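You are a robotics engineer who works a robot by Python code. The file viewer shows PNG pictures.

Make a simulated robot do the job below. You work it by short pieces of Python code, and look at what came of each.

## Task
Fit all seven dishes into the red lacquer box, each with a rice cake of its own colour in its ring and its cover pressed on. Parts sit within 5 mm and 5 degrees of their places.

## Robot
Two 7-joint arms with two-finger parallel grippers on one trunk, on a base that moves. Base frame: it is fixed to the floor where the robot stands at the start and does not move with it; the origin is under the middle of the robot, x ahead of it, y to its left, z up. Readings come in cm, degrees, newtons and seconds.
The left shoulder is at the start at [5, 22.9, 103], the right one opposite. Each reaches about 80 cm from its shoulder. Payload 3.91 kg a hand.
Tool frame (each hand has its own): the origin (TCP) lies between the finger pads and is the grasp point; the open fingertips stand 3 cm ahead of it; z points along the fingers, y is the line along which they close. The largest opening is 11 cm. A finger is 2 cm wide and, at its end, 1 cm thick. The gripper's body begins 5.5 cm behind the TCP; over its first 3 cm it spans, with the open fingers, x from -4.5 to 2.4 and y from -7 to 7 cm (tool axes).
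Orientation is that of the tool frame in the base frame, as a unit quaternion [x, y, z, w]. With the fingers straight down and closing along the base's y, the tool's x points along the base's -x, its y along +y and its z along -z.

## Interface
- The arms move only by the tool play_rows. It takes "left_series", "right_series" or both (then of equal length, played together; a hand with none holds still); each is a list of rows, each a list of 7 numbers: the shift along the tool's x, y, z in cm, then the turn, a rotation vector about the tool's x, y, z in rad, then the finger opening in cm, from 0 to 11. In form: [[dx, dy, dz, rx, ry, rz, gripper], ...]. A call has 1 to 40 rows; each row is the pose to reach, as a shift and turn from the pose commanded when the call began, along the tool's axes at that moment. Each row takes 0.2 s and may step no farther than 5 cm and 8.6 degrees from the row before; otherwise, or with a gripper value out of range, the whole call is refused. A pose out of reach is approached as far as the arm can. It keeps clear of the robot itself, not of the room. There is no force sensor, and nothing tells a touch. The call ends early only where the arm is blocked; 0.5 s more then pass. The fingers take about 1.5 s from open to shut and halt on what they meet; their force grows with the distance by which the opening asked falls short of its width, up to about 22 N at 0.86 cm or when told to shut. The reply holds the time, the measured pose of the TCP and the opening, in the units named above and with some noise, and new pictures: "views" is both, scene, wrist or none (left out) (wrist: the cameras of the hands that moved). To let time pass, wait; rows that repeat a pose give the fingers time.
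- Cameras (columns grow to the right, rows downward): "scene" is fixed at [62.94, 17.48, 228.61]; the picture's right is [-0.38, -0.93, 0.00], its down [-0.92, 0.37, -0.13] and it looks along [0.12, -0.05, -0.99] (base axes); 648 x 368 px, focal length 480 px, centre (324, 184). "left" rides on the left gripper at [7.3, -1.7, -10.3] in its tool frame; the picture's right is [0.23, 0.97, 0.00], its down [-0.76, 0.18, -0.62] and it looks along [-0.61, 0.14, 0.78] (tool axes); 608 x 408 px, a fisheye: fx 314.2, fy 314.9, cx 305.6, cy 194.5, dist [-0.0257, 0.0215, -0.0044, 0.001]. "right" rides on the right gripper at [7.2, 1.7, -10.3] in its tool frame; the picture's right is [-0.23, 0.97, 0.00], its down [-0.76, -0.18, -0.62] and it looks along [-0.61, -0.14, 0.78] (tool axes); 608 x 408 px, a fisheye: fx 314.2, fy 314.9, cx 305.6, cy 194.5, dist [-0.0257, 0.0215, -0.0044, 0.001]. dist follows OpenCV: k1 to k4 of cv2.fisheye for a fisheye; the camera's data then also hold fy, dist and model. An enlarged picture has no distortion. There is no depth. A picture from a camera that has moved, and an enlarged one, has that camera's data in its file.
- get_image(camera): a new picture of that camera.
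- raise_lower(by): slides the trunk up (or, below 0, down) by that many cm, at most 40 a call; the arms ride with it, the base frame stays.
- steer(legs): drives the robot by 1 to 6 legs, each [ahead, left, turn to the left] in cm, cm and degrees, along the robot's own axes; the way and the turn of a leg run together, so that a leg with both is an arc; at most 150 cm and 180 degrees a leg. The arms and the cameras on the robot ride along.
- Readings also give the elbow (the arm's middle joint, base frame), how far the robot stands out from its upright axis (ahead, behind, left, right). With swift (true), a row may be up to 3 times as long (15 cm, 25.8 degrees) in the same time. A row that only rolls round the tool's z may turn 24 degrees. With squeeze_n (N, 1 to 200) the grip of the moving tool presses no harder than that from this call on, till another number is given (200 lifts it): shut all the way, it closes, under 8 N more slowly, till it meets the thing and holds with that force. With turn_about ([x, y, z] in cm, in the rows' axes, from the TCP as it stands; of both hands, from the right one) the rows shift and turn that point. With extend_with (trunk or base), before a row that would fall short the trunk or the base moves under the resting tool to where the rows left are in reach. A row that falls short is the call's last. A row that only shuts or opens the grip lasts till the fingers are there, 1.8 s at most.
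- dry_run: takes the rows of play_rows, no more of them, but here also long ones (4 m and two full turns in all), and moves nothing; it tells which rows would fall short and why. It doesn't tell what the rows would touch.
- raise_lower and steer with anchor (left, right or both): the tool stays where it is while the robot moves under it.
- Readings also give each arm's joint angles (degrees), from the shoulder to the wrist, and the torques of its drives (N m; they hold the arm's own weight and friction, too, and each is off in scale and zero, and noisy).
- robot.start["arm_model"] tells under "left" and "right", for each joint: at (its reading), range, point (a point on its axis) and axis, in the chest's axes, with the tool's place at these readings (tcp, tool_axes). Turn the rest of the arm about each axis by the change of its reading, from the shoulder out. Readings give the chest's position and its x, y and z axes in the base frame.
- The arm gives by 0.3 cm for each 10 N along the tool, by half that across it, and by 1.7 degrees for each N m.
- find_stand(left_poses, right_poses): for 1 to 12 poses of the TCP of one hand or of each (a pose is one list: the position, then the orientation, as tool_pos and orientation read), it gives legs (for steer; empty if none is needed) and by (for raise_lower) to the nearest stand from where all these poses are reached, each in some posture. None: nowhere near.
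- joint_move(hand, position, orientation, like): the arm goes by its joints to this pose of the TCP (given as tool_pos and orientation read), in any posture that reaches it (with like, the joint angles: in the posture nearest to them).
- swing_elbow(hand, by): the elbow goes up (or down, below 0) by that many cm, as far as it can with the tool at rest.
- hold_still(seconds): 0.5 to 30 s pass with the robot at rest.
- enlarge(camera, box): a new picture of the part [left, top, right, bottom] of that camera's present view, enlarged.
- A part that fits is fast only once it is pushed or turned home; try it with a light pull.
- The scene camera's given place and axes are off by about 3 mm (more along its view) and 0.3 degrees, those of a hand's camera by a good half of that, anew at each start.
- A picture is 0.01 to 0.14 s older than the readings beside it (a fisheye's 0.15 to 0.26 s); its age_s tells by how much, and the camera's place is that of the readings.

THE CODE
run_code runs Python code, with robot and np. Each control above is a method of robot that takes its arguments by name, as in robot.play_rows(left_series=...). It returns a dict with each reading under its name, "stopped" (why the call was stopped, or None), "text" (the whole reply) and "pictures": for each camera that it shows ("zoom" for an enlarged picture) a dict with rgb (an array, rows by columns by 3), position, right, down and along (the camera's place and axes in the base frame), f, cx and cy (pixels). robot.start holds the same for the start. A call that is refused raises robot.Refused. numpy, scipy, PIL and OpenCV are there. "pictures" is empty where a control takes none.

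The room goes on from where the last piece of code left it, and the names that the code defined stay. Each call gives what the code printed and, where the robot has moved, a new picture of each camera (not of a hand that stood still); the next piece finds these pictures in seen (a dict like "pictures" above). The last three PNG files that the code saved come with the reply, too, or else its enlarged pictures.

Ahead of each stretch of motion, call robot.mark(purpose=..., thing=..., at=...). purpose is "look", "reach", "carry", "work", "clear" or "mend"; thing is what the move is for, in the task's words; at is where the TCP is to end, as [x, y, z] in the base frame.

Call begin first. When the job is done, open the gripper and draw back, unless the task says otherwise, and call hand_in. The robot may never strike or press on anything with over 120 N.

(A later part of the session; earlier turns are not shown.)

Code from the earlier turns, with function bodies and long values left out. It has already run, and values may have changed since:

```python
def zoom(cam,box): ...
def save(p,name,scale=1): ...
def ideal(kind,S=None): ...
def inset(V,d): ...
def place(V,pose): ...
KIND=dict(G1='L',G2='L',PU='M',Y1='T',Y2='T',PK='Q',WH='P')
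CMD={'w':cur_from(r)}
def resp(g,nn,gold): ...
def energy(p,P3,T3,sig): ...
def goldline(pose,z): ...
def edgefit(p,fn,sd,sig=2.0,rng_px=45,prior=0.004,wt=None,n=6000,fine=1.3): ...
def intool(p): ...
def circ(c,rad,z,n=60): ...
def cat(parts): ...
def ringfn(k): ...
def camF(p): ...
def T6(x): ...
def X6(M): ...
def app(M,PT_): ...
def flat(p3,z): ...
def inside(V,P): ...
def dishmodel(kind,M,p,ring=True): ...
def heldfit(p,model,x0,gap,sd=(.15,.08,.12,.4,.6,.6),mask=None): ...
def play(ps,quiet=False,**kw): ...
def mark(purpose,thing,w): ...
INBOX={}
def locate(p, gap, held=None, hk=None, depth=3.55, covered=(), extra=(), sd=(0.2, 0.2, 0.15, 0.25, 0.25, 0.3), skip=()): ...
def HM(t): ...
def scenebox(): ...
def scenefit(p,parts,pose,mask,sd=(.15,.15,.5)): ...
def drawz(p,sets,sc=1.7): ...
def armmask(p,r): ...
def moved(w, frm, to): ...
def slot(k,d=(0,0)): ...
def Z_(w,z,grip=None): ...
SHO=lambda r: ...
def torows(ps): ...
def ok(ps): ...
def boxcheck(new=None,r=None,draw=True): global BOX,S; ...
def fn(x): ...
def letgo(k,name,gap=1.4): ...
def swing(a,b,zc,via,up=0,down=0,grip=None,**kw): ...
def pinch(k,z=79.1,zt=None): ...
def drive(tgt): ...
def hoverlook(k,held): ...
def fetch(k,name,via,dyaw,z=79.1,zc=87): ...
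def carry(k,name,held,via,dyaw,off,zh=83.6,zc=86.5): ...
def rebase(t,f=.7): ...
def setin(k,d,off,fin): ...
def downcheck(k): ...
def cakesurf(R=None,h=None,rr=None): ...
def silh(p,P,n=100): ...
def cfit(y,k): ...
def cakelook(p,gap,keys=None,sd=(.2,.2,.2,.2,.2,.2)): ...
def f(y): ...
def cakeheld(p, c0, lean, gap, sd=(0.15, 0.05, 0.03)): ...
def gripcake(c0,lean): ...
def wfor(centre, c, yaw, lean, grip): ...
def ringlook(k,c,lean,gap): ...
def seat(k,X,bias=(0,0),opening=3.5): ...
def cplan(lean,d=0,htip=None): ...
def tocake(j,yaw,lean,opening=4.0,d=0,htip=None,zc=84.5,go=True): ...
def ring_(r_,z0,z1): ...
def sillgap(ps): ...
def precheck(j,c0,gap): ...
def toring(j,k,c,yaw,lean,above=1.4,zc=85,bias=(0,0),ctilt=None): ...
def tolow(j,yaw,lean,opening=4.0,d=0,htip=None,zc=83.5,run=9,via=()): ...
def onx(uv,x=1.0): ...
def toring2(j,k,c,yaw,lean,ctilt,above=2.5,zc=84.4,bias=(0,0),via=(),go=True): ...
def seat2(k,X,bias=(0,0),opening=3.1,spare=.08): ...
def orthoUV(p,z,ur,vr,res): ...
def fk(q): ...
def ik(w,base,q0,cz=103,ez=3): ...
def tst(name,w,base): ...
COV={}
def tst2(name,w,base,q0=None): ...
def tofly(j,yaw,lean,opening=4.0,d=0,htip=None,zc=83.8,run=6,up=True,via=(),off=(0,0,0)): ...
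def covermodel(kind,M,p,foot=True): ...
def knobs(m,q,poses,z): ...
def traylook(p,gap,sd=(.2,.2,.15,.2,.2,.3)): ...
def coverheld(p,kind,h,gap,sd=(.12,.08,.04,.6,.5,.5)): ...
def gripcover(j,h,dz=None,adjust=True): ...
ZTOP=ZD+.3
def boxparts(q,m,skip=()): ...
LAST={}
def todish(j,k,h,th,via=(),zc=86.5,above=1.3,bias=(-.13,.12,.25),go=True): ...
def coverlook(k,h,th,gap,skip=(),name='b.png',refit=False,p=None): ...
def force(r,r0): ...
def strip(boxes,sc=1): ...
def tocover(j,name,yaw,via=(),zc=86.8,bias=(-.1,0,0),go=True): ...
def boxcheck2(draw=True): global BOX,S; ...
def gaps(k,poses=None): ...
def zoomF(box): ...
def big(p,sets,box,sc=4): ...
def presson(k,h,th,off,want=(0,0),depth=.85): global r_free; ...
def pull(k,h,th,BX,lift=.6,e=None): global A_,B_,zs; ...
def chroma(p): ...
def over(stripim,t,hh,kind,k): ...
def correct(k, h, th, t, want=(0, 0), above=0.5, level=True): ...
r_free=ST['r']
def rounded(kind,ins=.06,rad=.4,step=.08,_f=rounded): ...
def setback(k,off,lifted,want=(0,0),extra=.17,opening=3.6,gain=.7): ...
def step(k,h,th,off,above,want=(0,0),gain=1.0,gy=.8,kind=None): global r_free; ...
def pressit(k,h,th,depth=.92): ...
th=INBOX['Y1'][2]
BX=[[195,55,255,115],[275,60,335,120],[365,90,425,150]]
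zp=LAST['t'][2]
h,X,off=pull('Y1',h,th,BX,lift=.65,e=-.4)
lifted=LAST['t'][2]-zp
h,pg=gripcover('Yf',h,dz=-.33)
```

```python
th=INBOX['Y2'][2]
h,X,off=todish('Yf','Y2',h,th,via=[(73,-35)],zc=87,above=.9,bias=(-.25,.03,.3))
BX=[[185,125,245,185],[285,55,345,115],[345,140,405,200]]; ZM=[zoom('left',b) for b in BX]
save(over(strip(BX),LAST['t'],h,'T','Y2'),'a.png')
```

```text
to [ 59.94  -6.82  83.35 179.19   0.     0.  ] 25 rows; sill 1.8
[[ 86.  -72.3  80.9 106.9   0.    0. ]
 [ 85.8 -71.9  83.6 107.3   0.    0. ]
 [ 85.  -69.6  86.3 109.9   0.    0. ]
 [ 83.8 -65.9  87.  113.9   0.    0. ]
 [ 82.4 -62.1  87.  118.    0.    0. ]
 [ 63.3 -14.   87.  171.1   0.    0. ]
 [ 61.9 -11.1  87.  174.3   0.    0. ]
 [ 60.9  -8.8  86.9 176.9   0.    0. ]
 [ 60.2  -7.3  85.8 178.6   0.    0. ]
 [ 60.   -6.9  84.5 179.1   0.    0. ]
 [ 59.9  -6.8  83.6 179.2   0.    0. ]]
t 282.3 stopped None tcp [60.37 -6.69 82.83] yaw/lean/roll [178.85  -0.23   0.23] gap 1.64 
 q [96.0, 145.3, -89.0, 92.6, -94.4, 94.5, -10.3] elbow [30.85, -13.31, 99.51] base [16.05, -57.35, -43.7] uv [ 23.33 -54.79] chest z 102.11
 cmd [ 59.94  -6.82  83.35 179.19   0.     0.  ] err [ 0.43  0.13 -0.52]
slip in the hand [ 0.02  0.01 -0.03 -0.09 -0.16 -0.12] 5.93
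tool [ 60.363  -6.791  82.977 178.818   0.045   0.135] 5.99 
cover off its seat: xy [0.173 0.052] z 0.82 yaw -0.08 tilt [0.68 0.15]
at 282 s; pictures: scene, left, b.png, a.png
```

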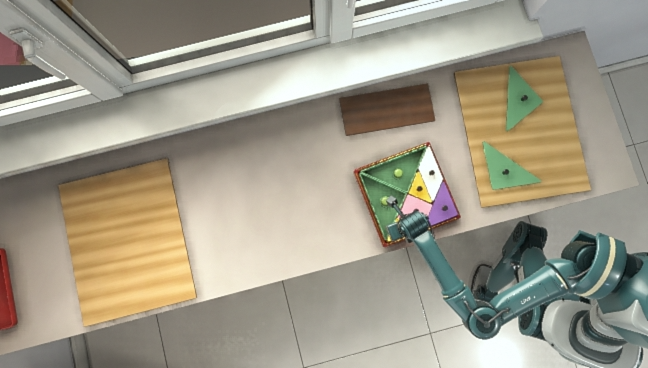

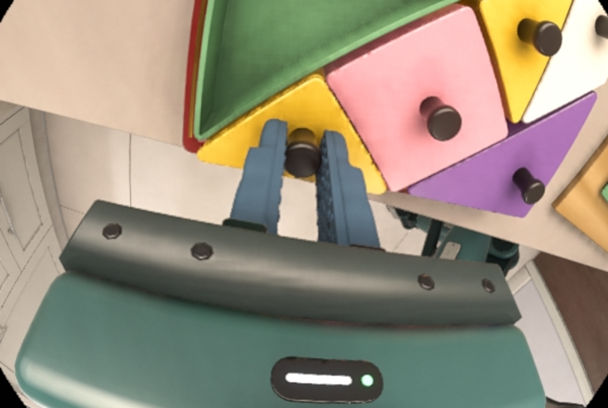

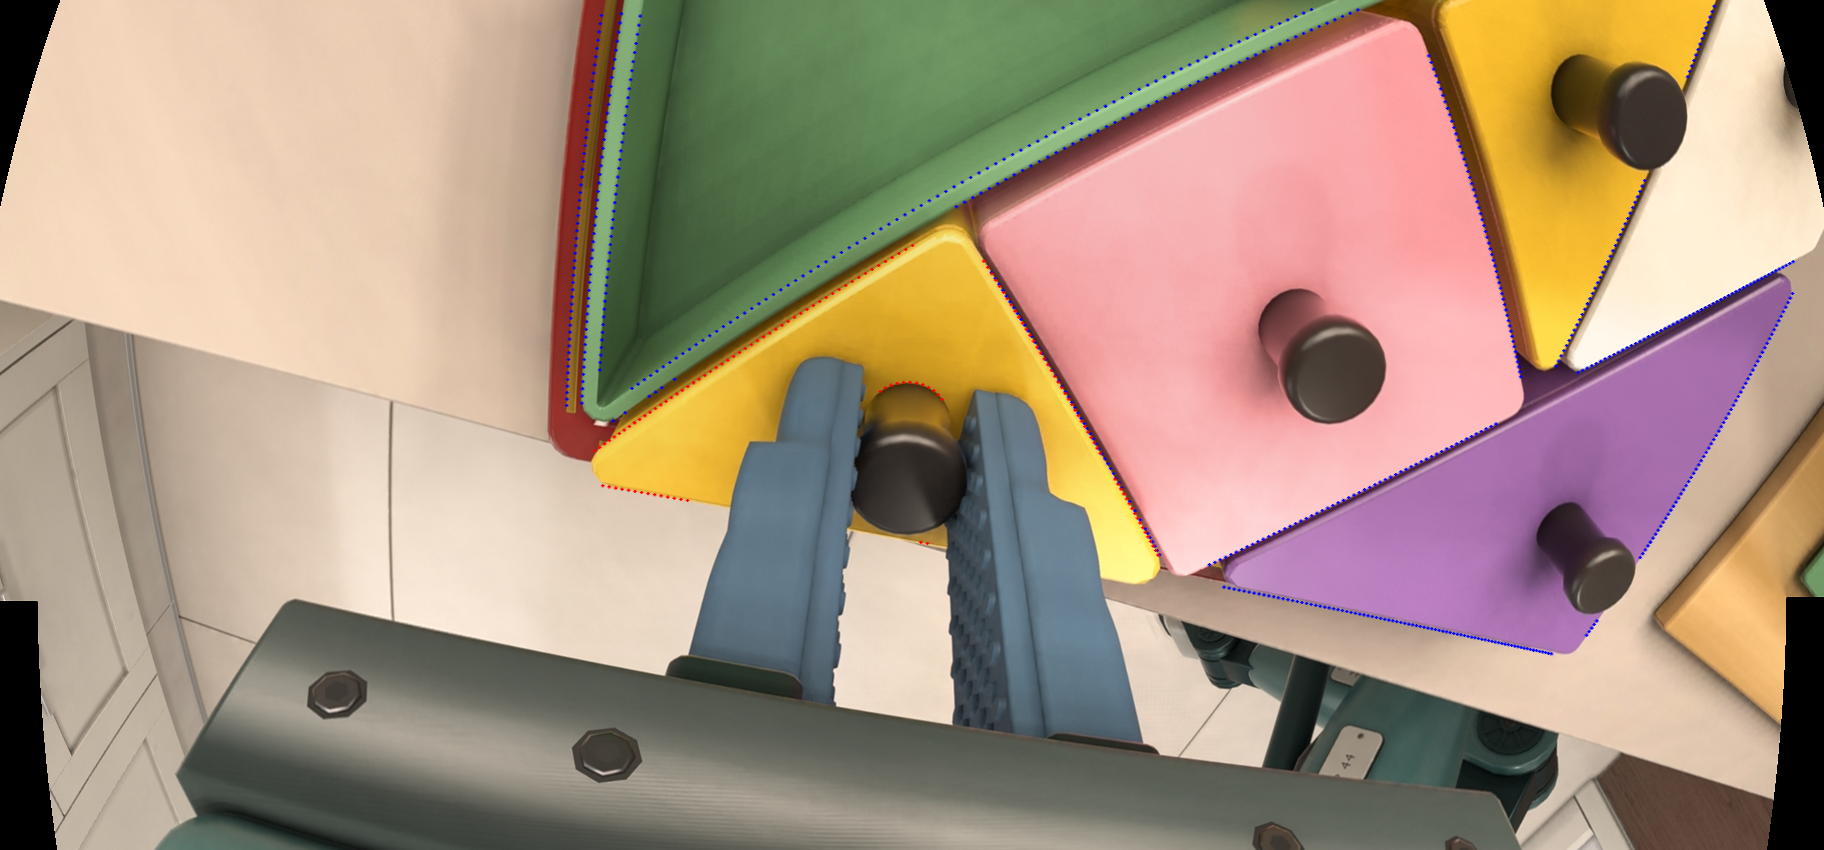

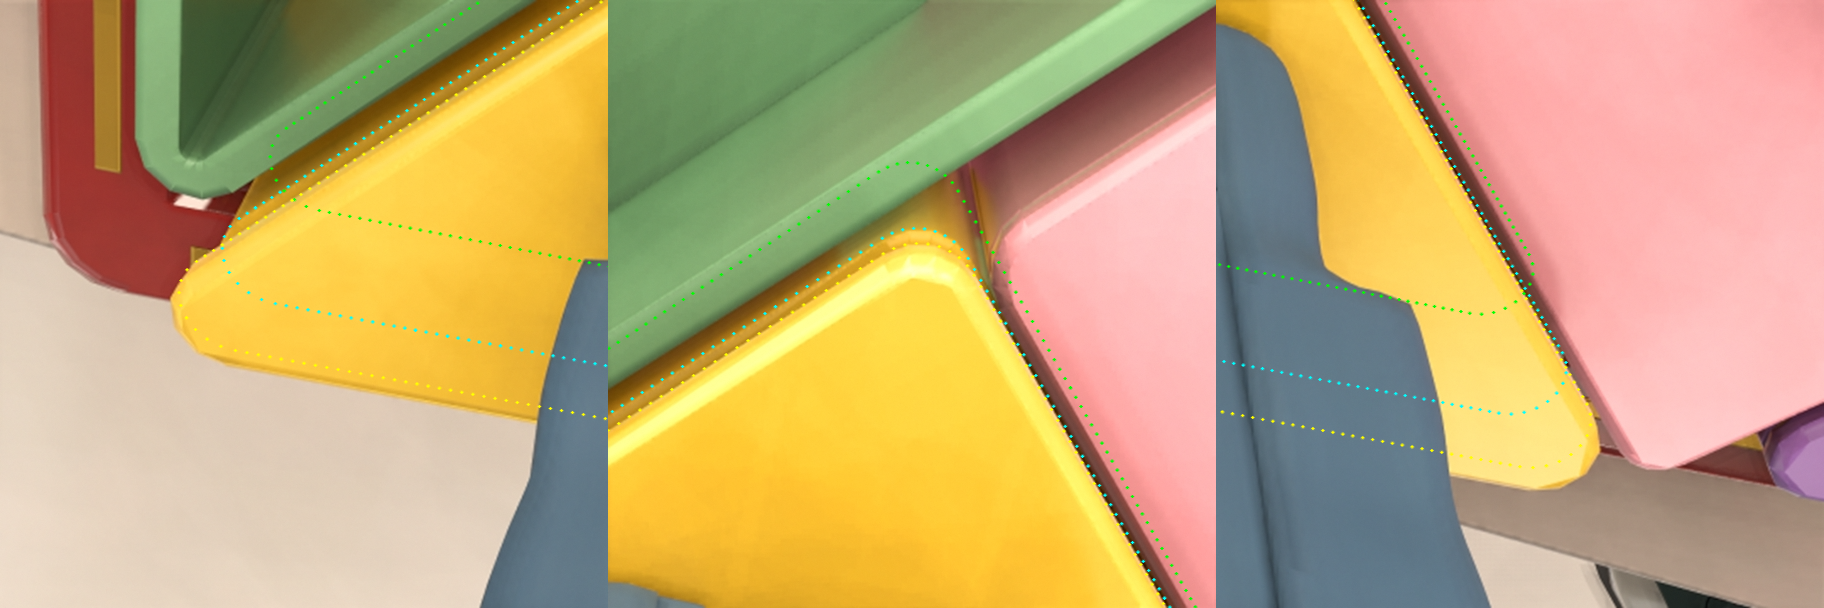

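```python
h,X,off=step('Y2',h,th,off,0.4,want=(-.02,.04),gain=.9)
```

```text
asked [-0.17 -0.01 -0.42  0.06] force [-0.2  0.7  1.5 -0.1 -0.1 -0. ]
slip in the hand [  0.02   0.01  -0.02 359.85  -0.1   -0.11] 6.02
tool [ 60.07   -6.784  82.664 178.888  -0.108   0.163] 5.88 
cover off its seat: xy [-0.111  0.057] z 0.51 yaw -0.01 tilt [0.52 0.12]
at 283 s; pictures: scene, left, b.png, a.png
```

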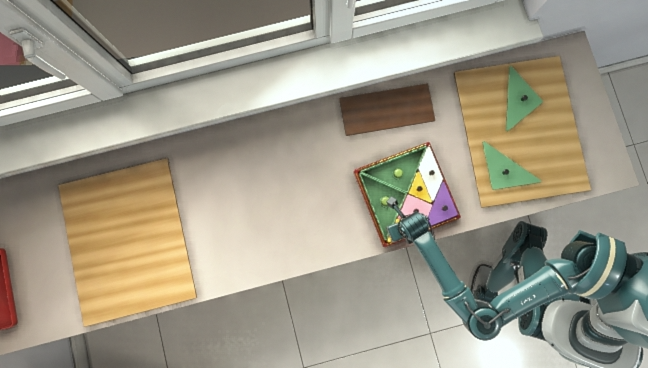

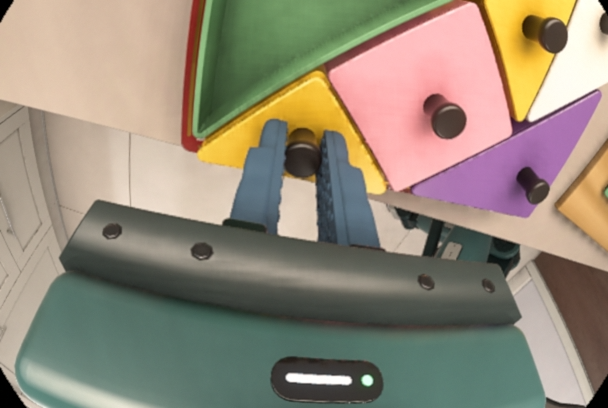

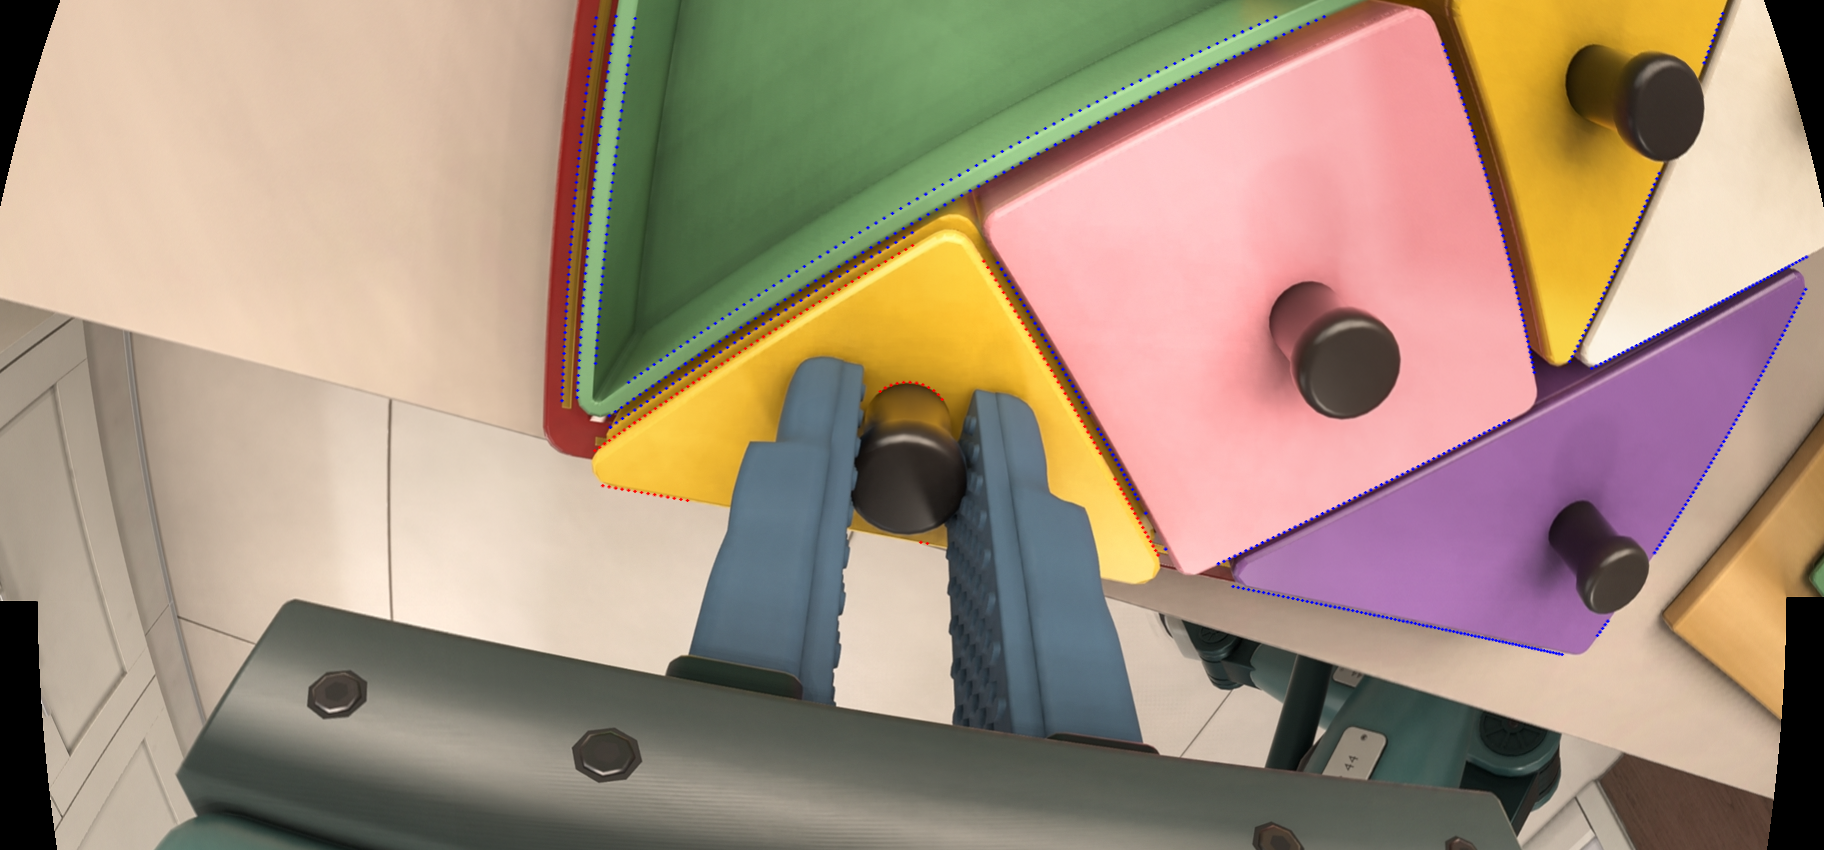

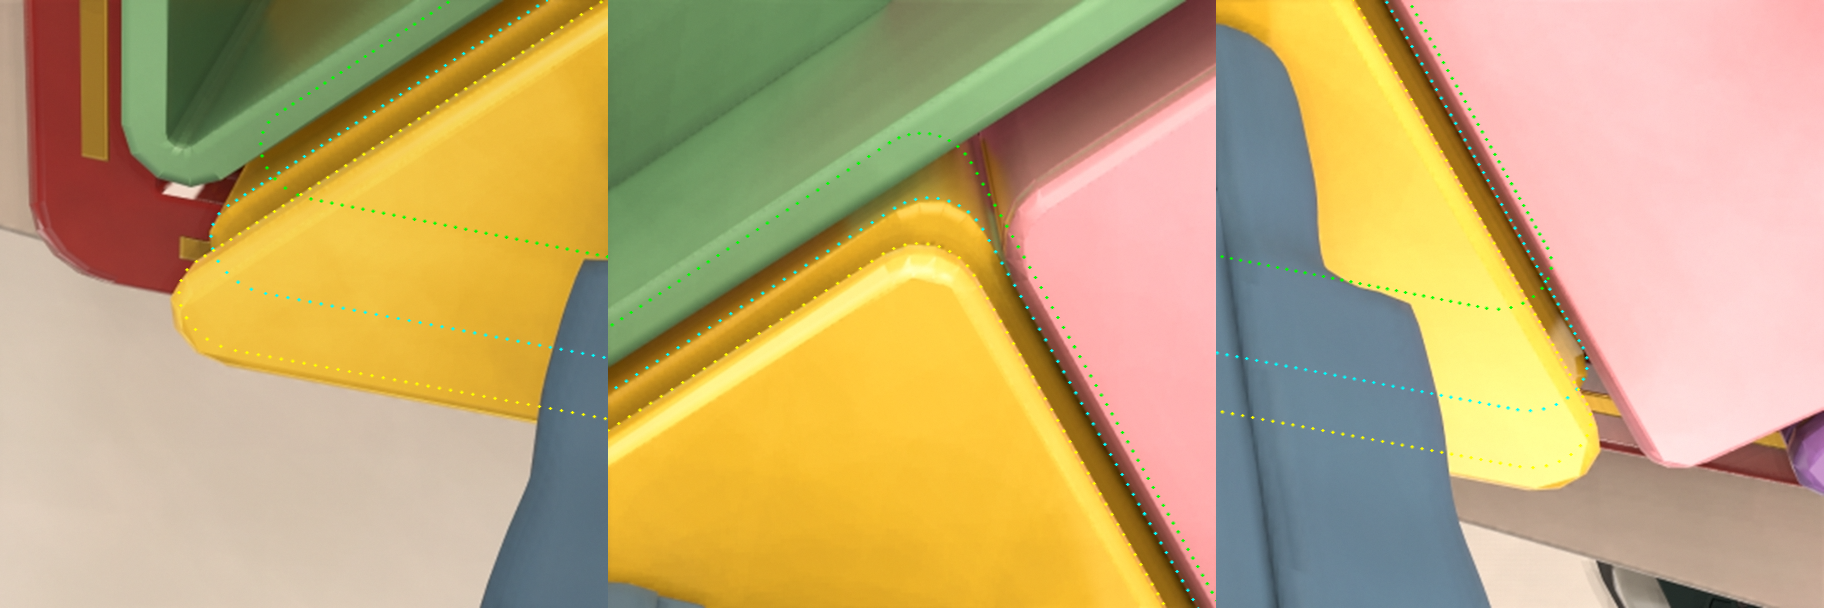

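```python
h,X,off=step('Y2',h,th,off,0.06,want=(-.035,.04),gain=1.0)
```

```text
asked [ 0.08 -0.02 -0.45  0.  ] force [ 1.4 -0.3 -2.4 -0.1  0.2  0. ]
slip in the hand [  0.01   0.02  -0.01 359.54  -0.    -0.24] 5.87
tool [ 60.187  -6.91   82.325 178.815  -0.081   0.141] 5.97 
cover off its seat: xy [ 0.003 -0.068] z 0.17 yaw -0.08 tilt [0.55 0.14]
at 284 s; pictures: scene, left, b.png, a.png
```

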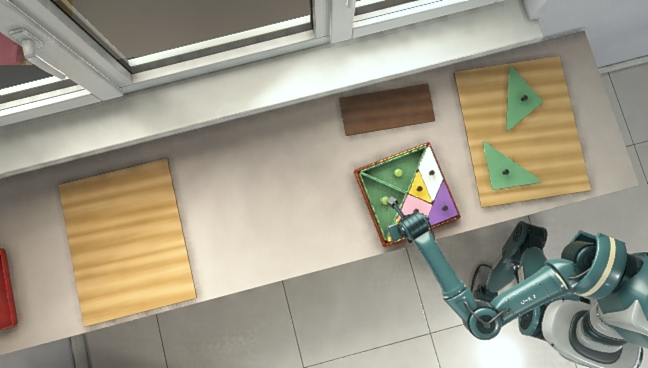

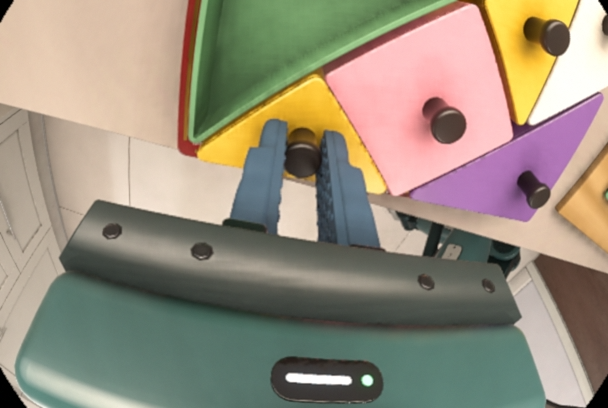

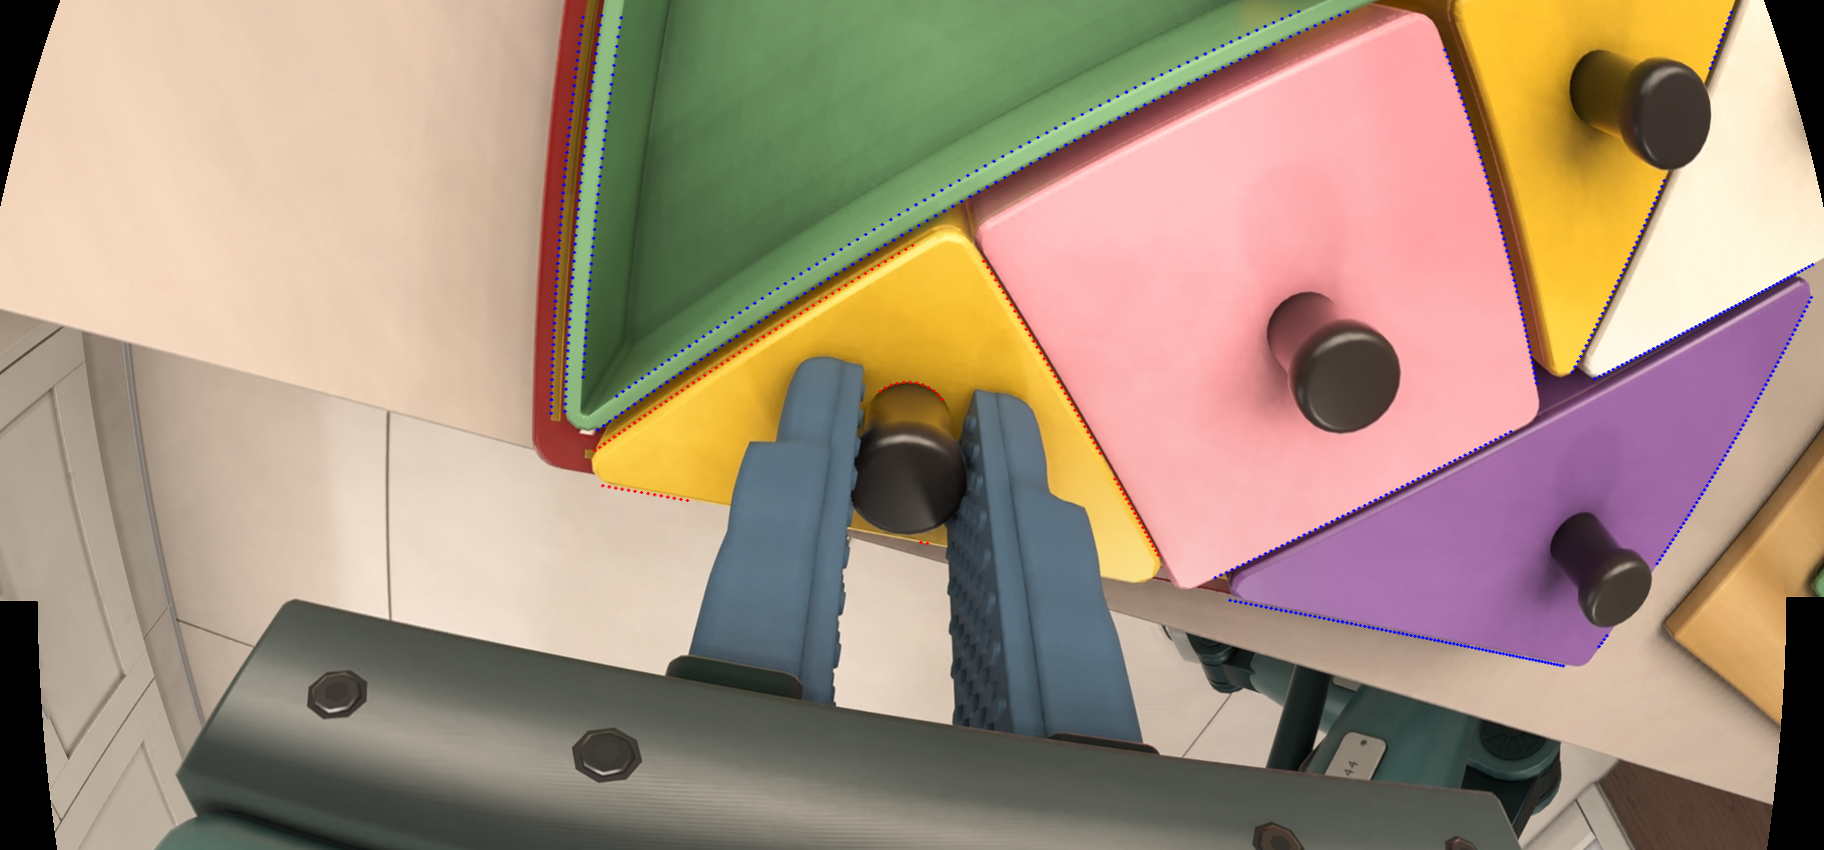

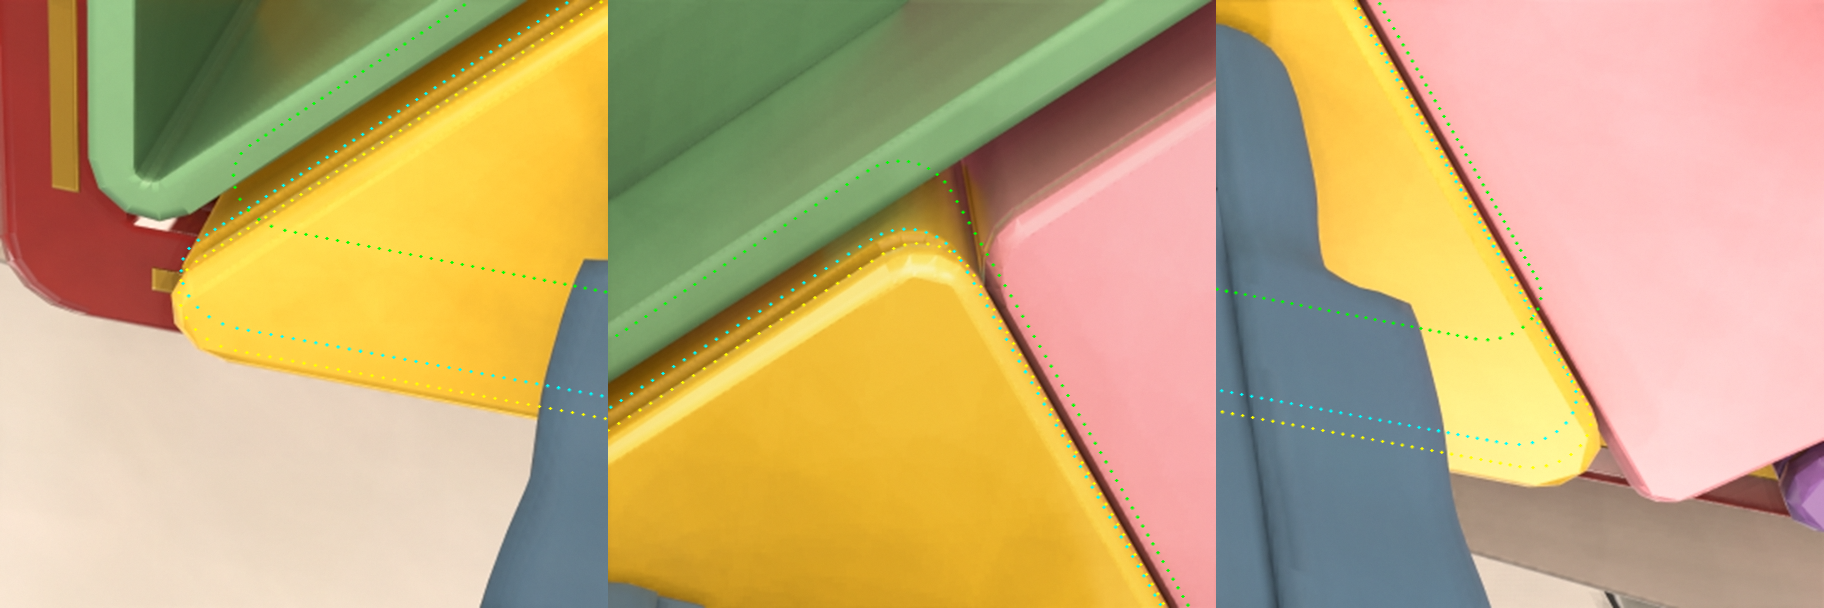

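```python
w=CMD['w'].copy(); d=np.r_[-.03,.1,0,0,0,0]
r=play([w+d*.8,w+d+np.r_[0,0,-.04,0,0,0],w+d+np.r_[0,0,-.1,0,0,0]],quiet=True); print(force(r,r_free))
h,X,off=coverlook('Y2',h,th,r['left_finger_gap']); save(strip(BX),'a.png')
```

```text
[-1.3  0.1 -3.8  0.1  0.1 -0. ]
slip in the hand [ -0.02   0.02  -0.   359.14  -0.35  -0.08] 5.9
tool [ 60.257  -6.753  82.28  178.817   0.116   0.343] 6.02 
cover off its seat: xy [0.062 0.078] z 0.13 yaw -0.08 tilt [ 0.75 -0.06]
at 285 s; pictures: scene, b.png, a.png
```

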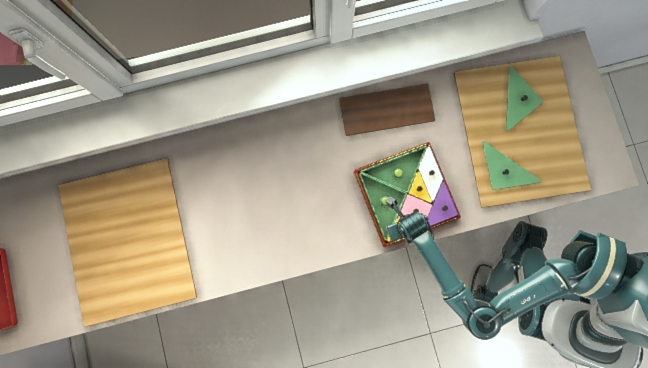

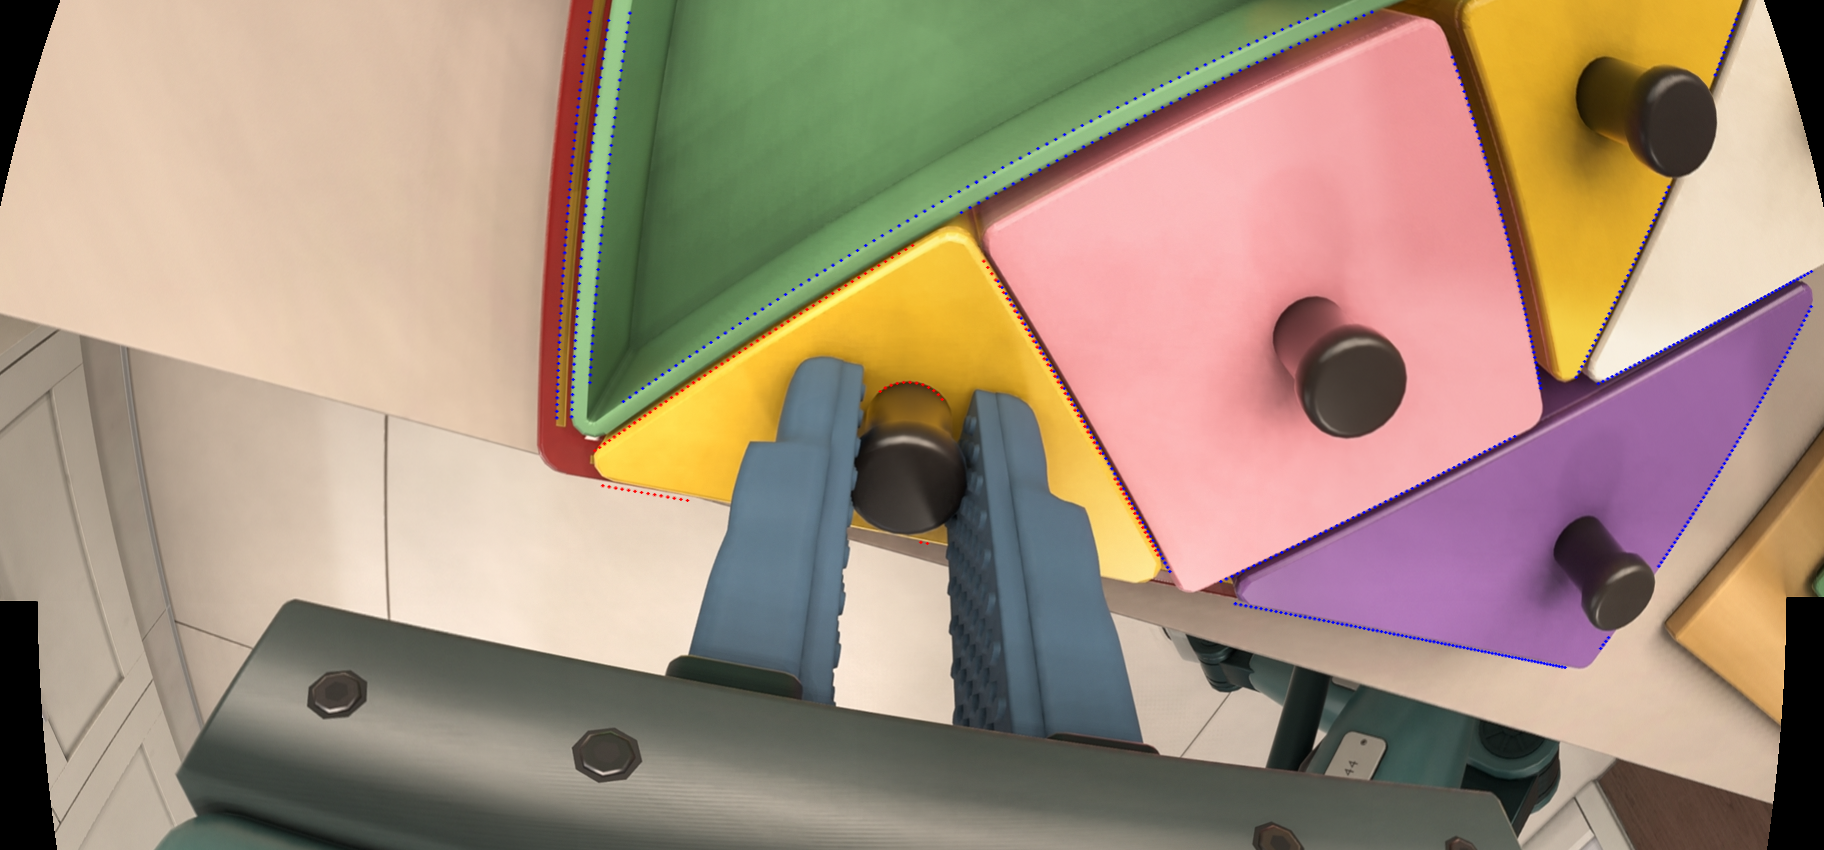

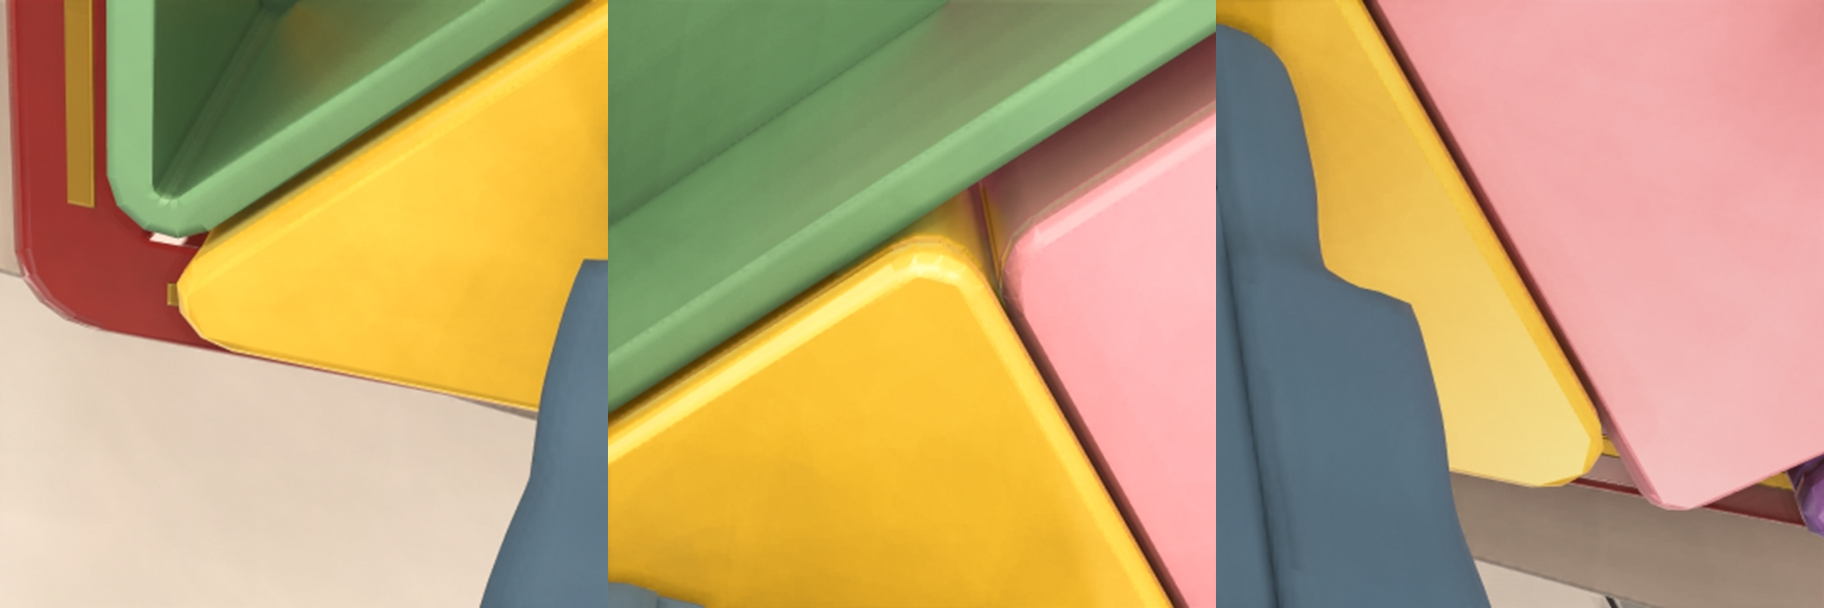

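```python
p=LAST['p']
for sd in ((.04,.03,.04,.3,.8,.8),(.03,.02,.03,.2,1.2,1.2)):
    h2,v,Pf=coverheld(p,'T',h,1.64,sd=sd); print(h2,round(v,2))
    M=HM(LAST['t'])@T6(h2); V=inset(ideal('T'),.46); C=app(M,(np.c_[V,np.zeros(3)],)*2)[0]; print(' corners z over ZTOP (apex, left(+y), right(-y))',(C[:,2]-ZTOP).round(2),'xy off',(C[:,:2]-place(V,INBOX['Y2'])).round(2).tolist())
qh=camF(p); save(big(qh,[(Pf[::2],(255,0,0))],(560,190,1220,620),2.6),'a.png')
save(np.hstack([zoom('left',b)['rgb'] for b in ([305,65,345,105],[335,110,375,150],[360,155,400,195])]),'b.png')
```

```text
[  -0.029    0.022   -3.384 -179.904    0.186   -0.681] 6.91
 corners z over ZTOP (apex, left(+y), right(-y)) [0.13 0.07 0.24] xy off [[0.1, 0.06], [0.11, 0.06], [0.09, 0.07]]
[  -0.028    0.022   -3.383 -179.875    0.257   -0.823] 6.91
 corners z over ZTOP (apex, left(+y), right(-y)) [0.13 0.06 0.26] xy off [[0.1, 0.06], [0.11, 0.06], [0.1, 0.07]]
at 285 s; pictures: a.png, b.png
```

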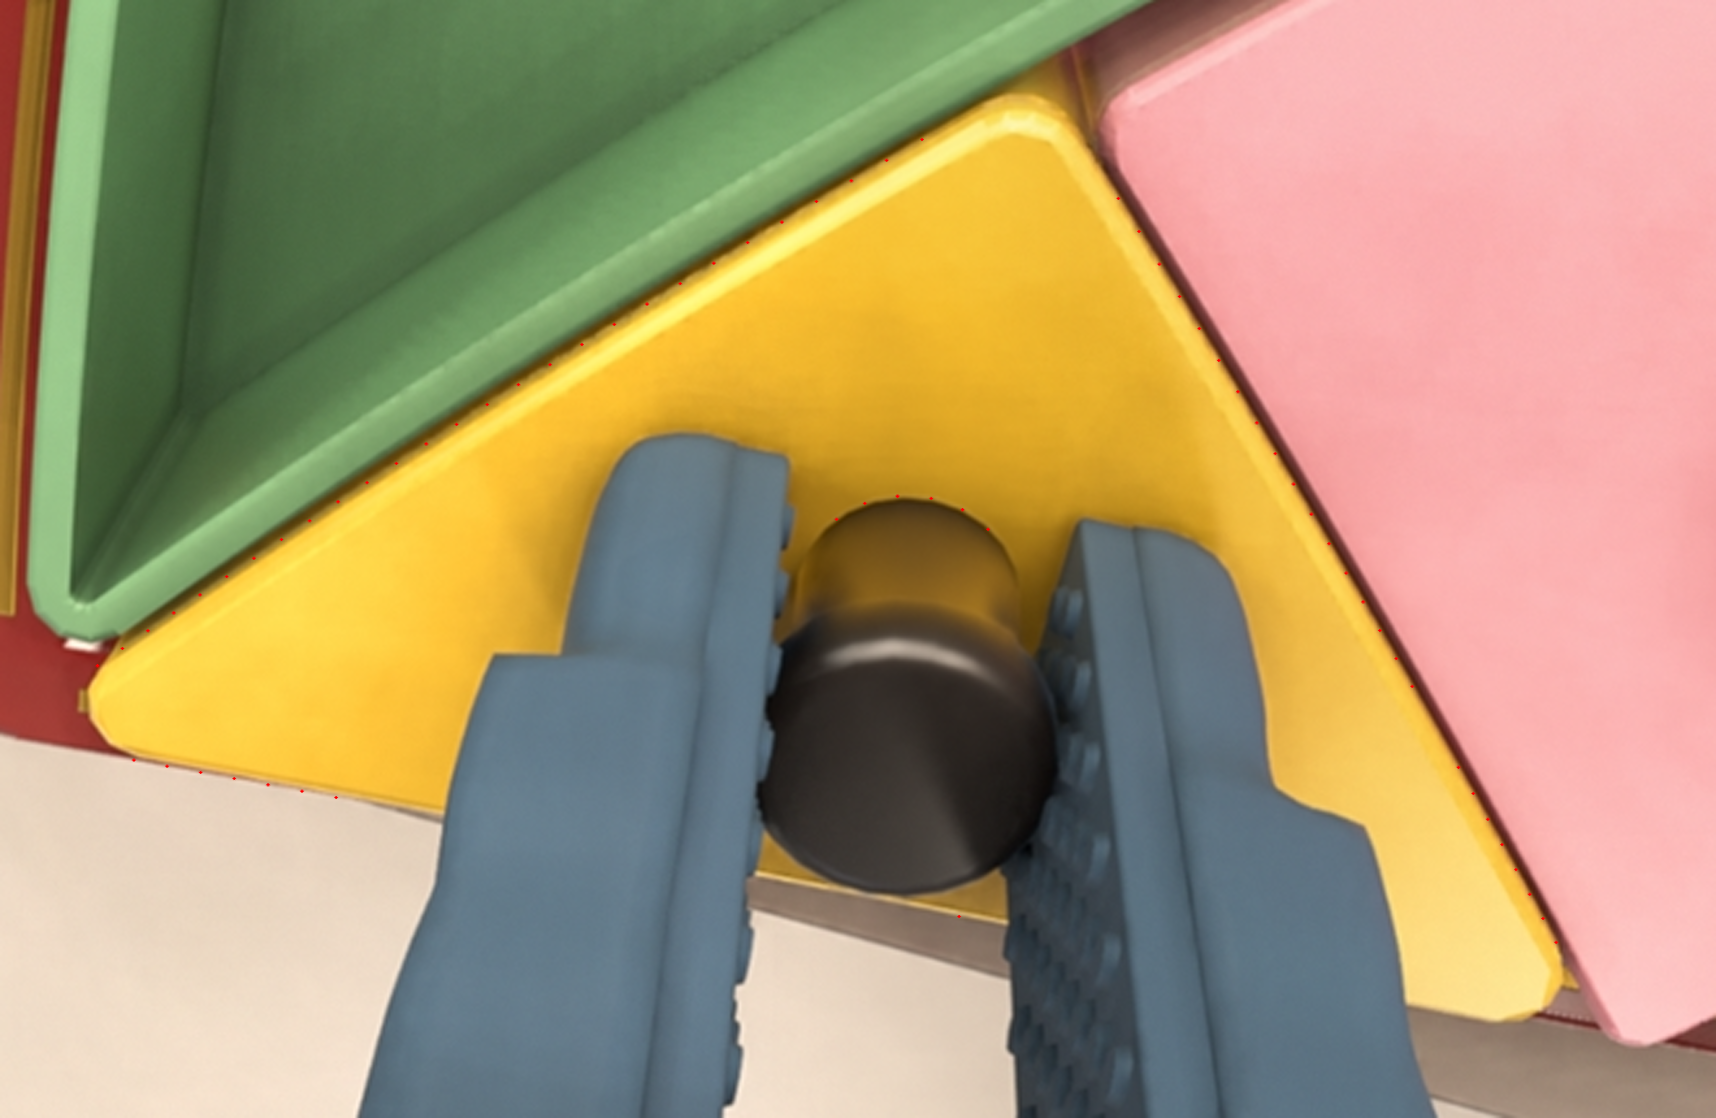

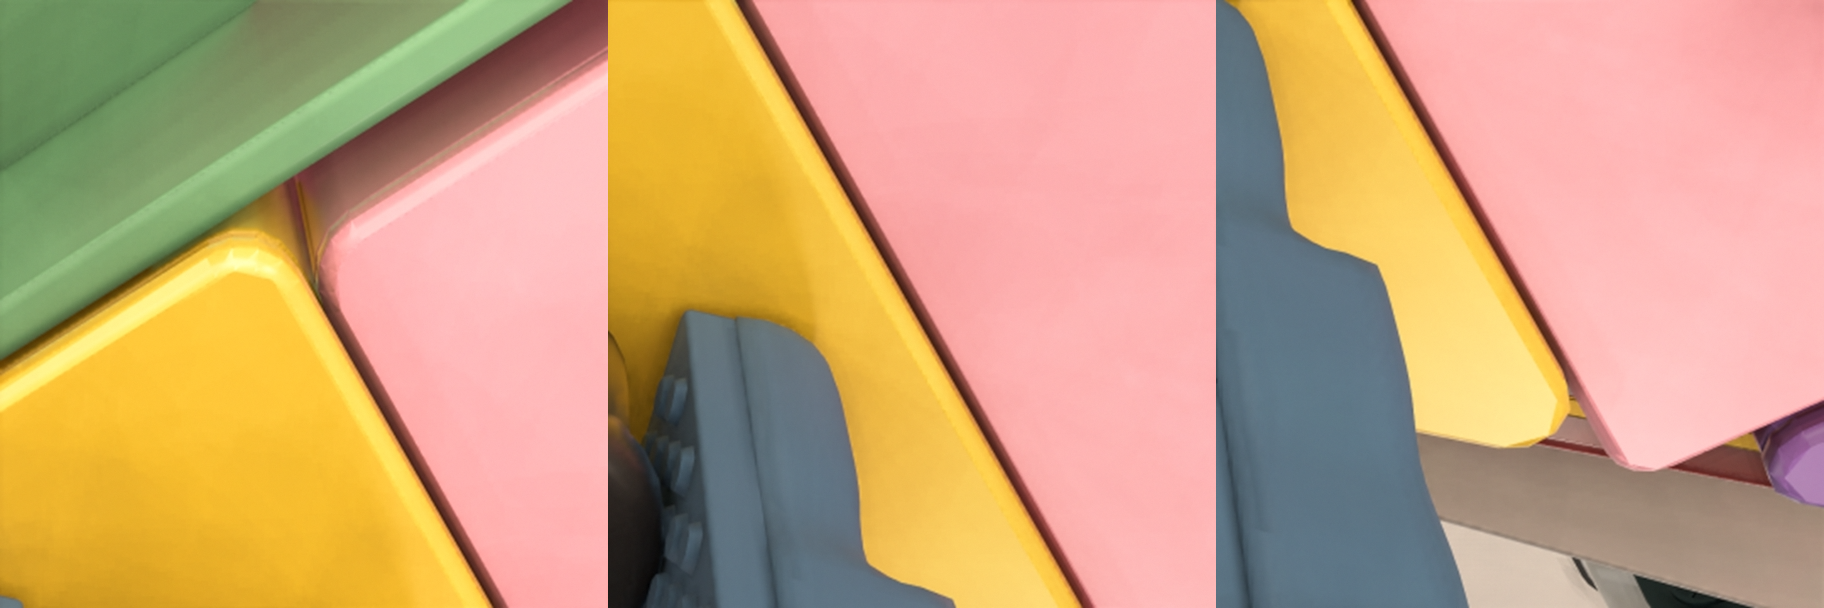

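```python
h=h2.copy(); w=CMD['w'].copy(); mark('mend','yellow cover',Z_(w,w[2]-.2))
r=play([w+np.r_[-.08,.01,.12,0,0,0],w+np.r_[-.15,.02,.1,0,0,0],w+np.r_[-.15,.02,-.02,0,0,0],w+np.r_[-.15,.02,-.12,0,0,0]],quiet=True); print(force(r,r_free))
def corners(k,h,th):
    global LAST
    p=LAST['p']; h2,v,Pf=coverheld(p,KIND[k],h,1.64,sd=(.03,.02,.03,.2,.9,.9)); M=HM(LAST['t'])@T6(h2); V=inset(ideal(KIND[k]),.46); C=app(M,(np.c_[V,np.zeros(len(V))],)*2)[0]
    print('refit',h2,round(v,1),'\n corners z',(C[:,2]-ZTOP).round(2),'xy off',(C[:,:2]-place(V,np.r_[INBOX[k][:2],th])).round(2).tolist()); return h2
h,X,off=coverlook('Y2',h,th,r['left_finger_gap']); h2=corners('Y2',h,th); save(strip(BX),'a.png')
```

```text
[-1.  -1.  -3.9  0.1  0.1  0. ]
slip in the hand [  0.02   0.02  -0.01 359.49  -0.24  -0.24] 5.85
tool [ 60.067  -6.708  82.22  178.749   0.223  -0.035] 5.8 
cover off its seat: xy [-0.092  0.129] z 0.09 yaw -0.16 tilt [ 0.48 -0.79]
refit [  -0.057   -0.011   -3.337 -179.758   -0.032   -1.896] 5.5 
 corners z [ 0.12 -0.02  0.3 ] xy off [[-0.06, 0.16], [-0.06, 0.16], [-0.07, 0.16]]
at 286 s; pictures: scene, b.png, a.png
```

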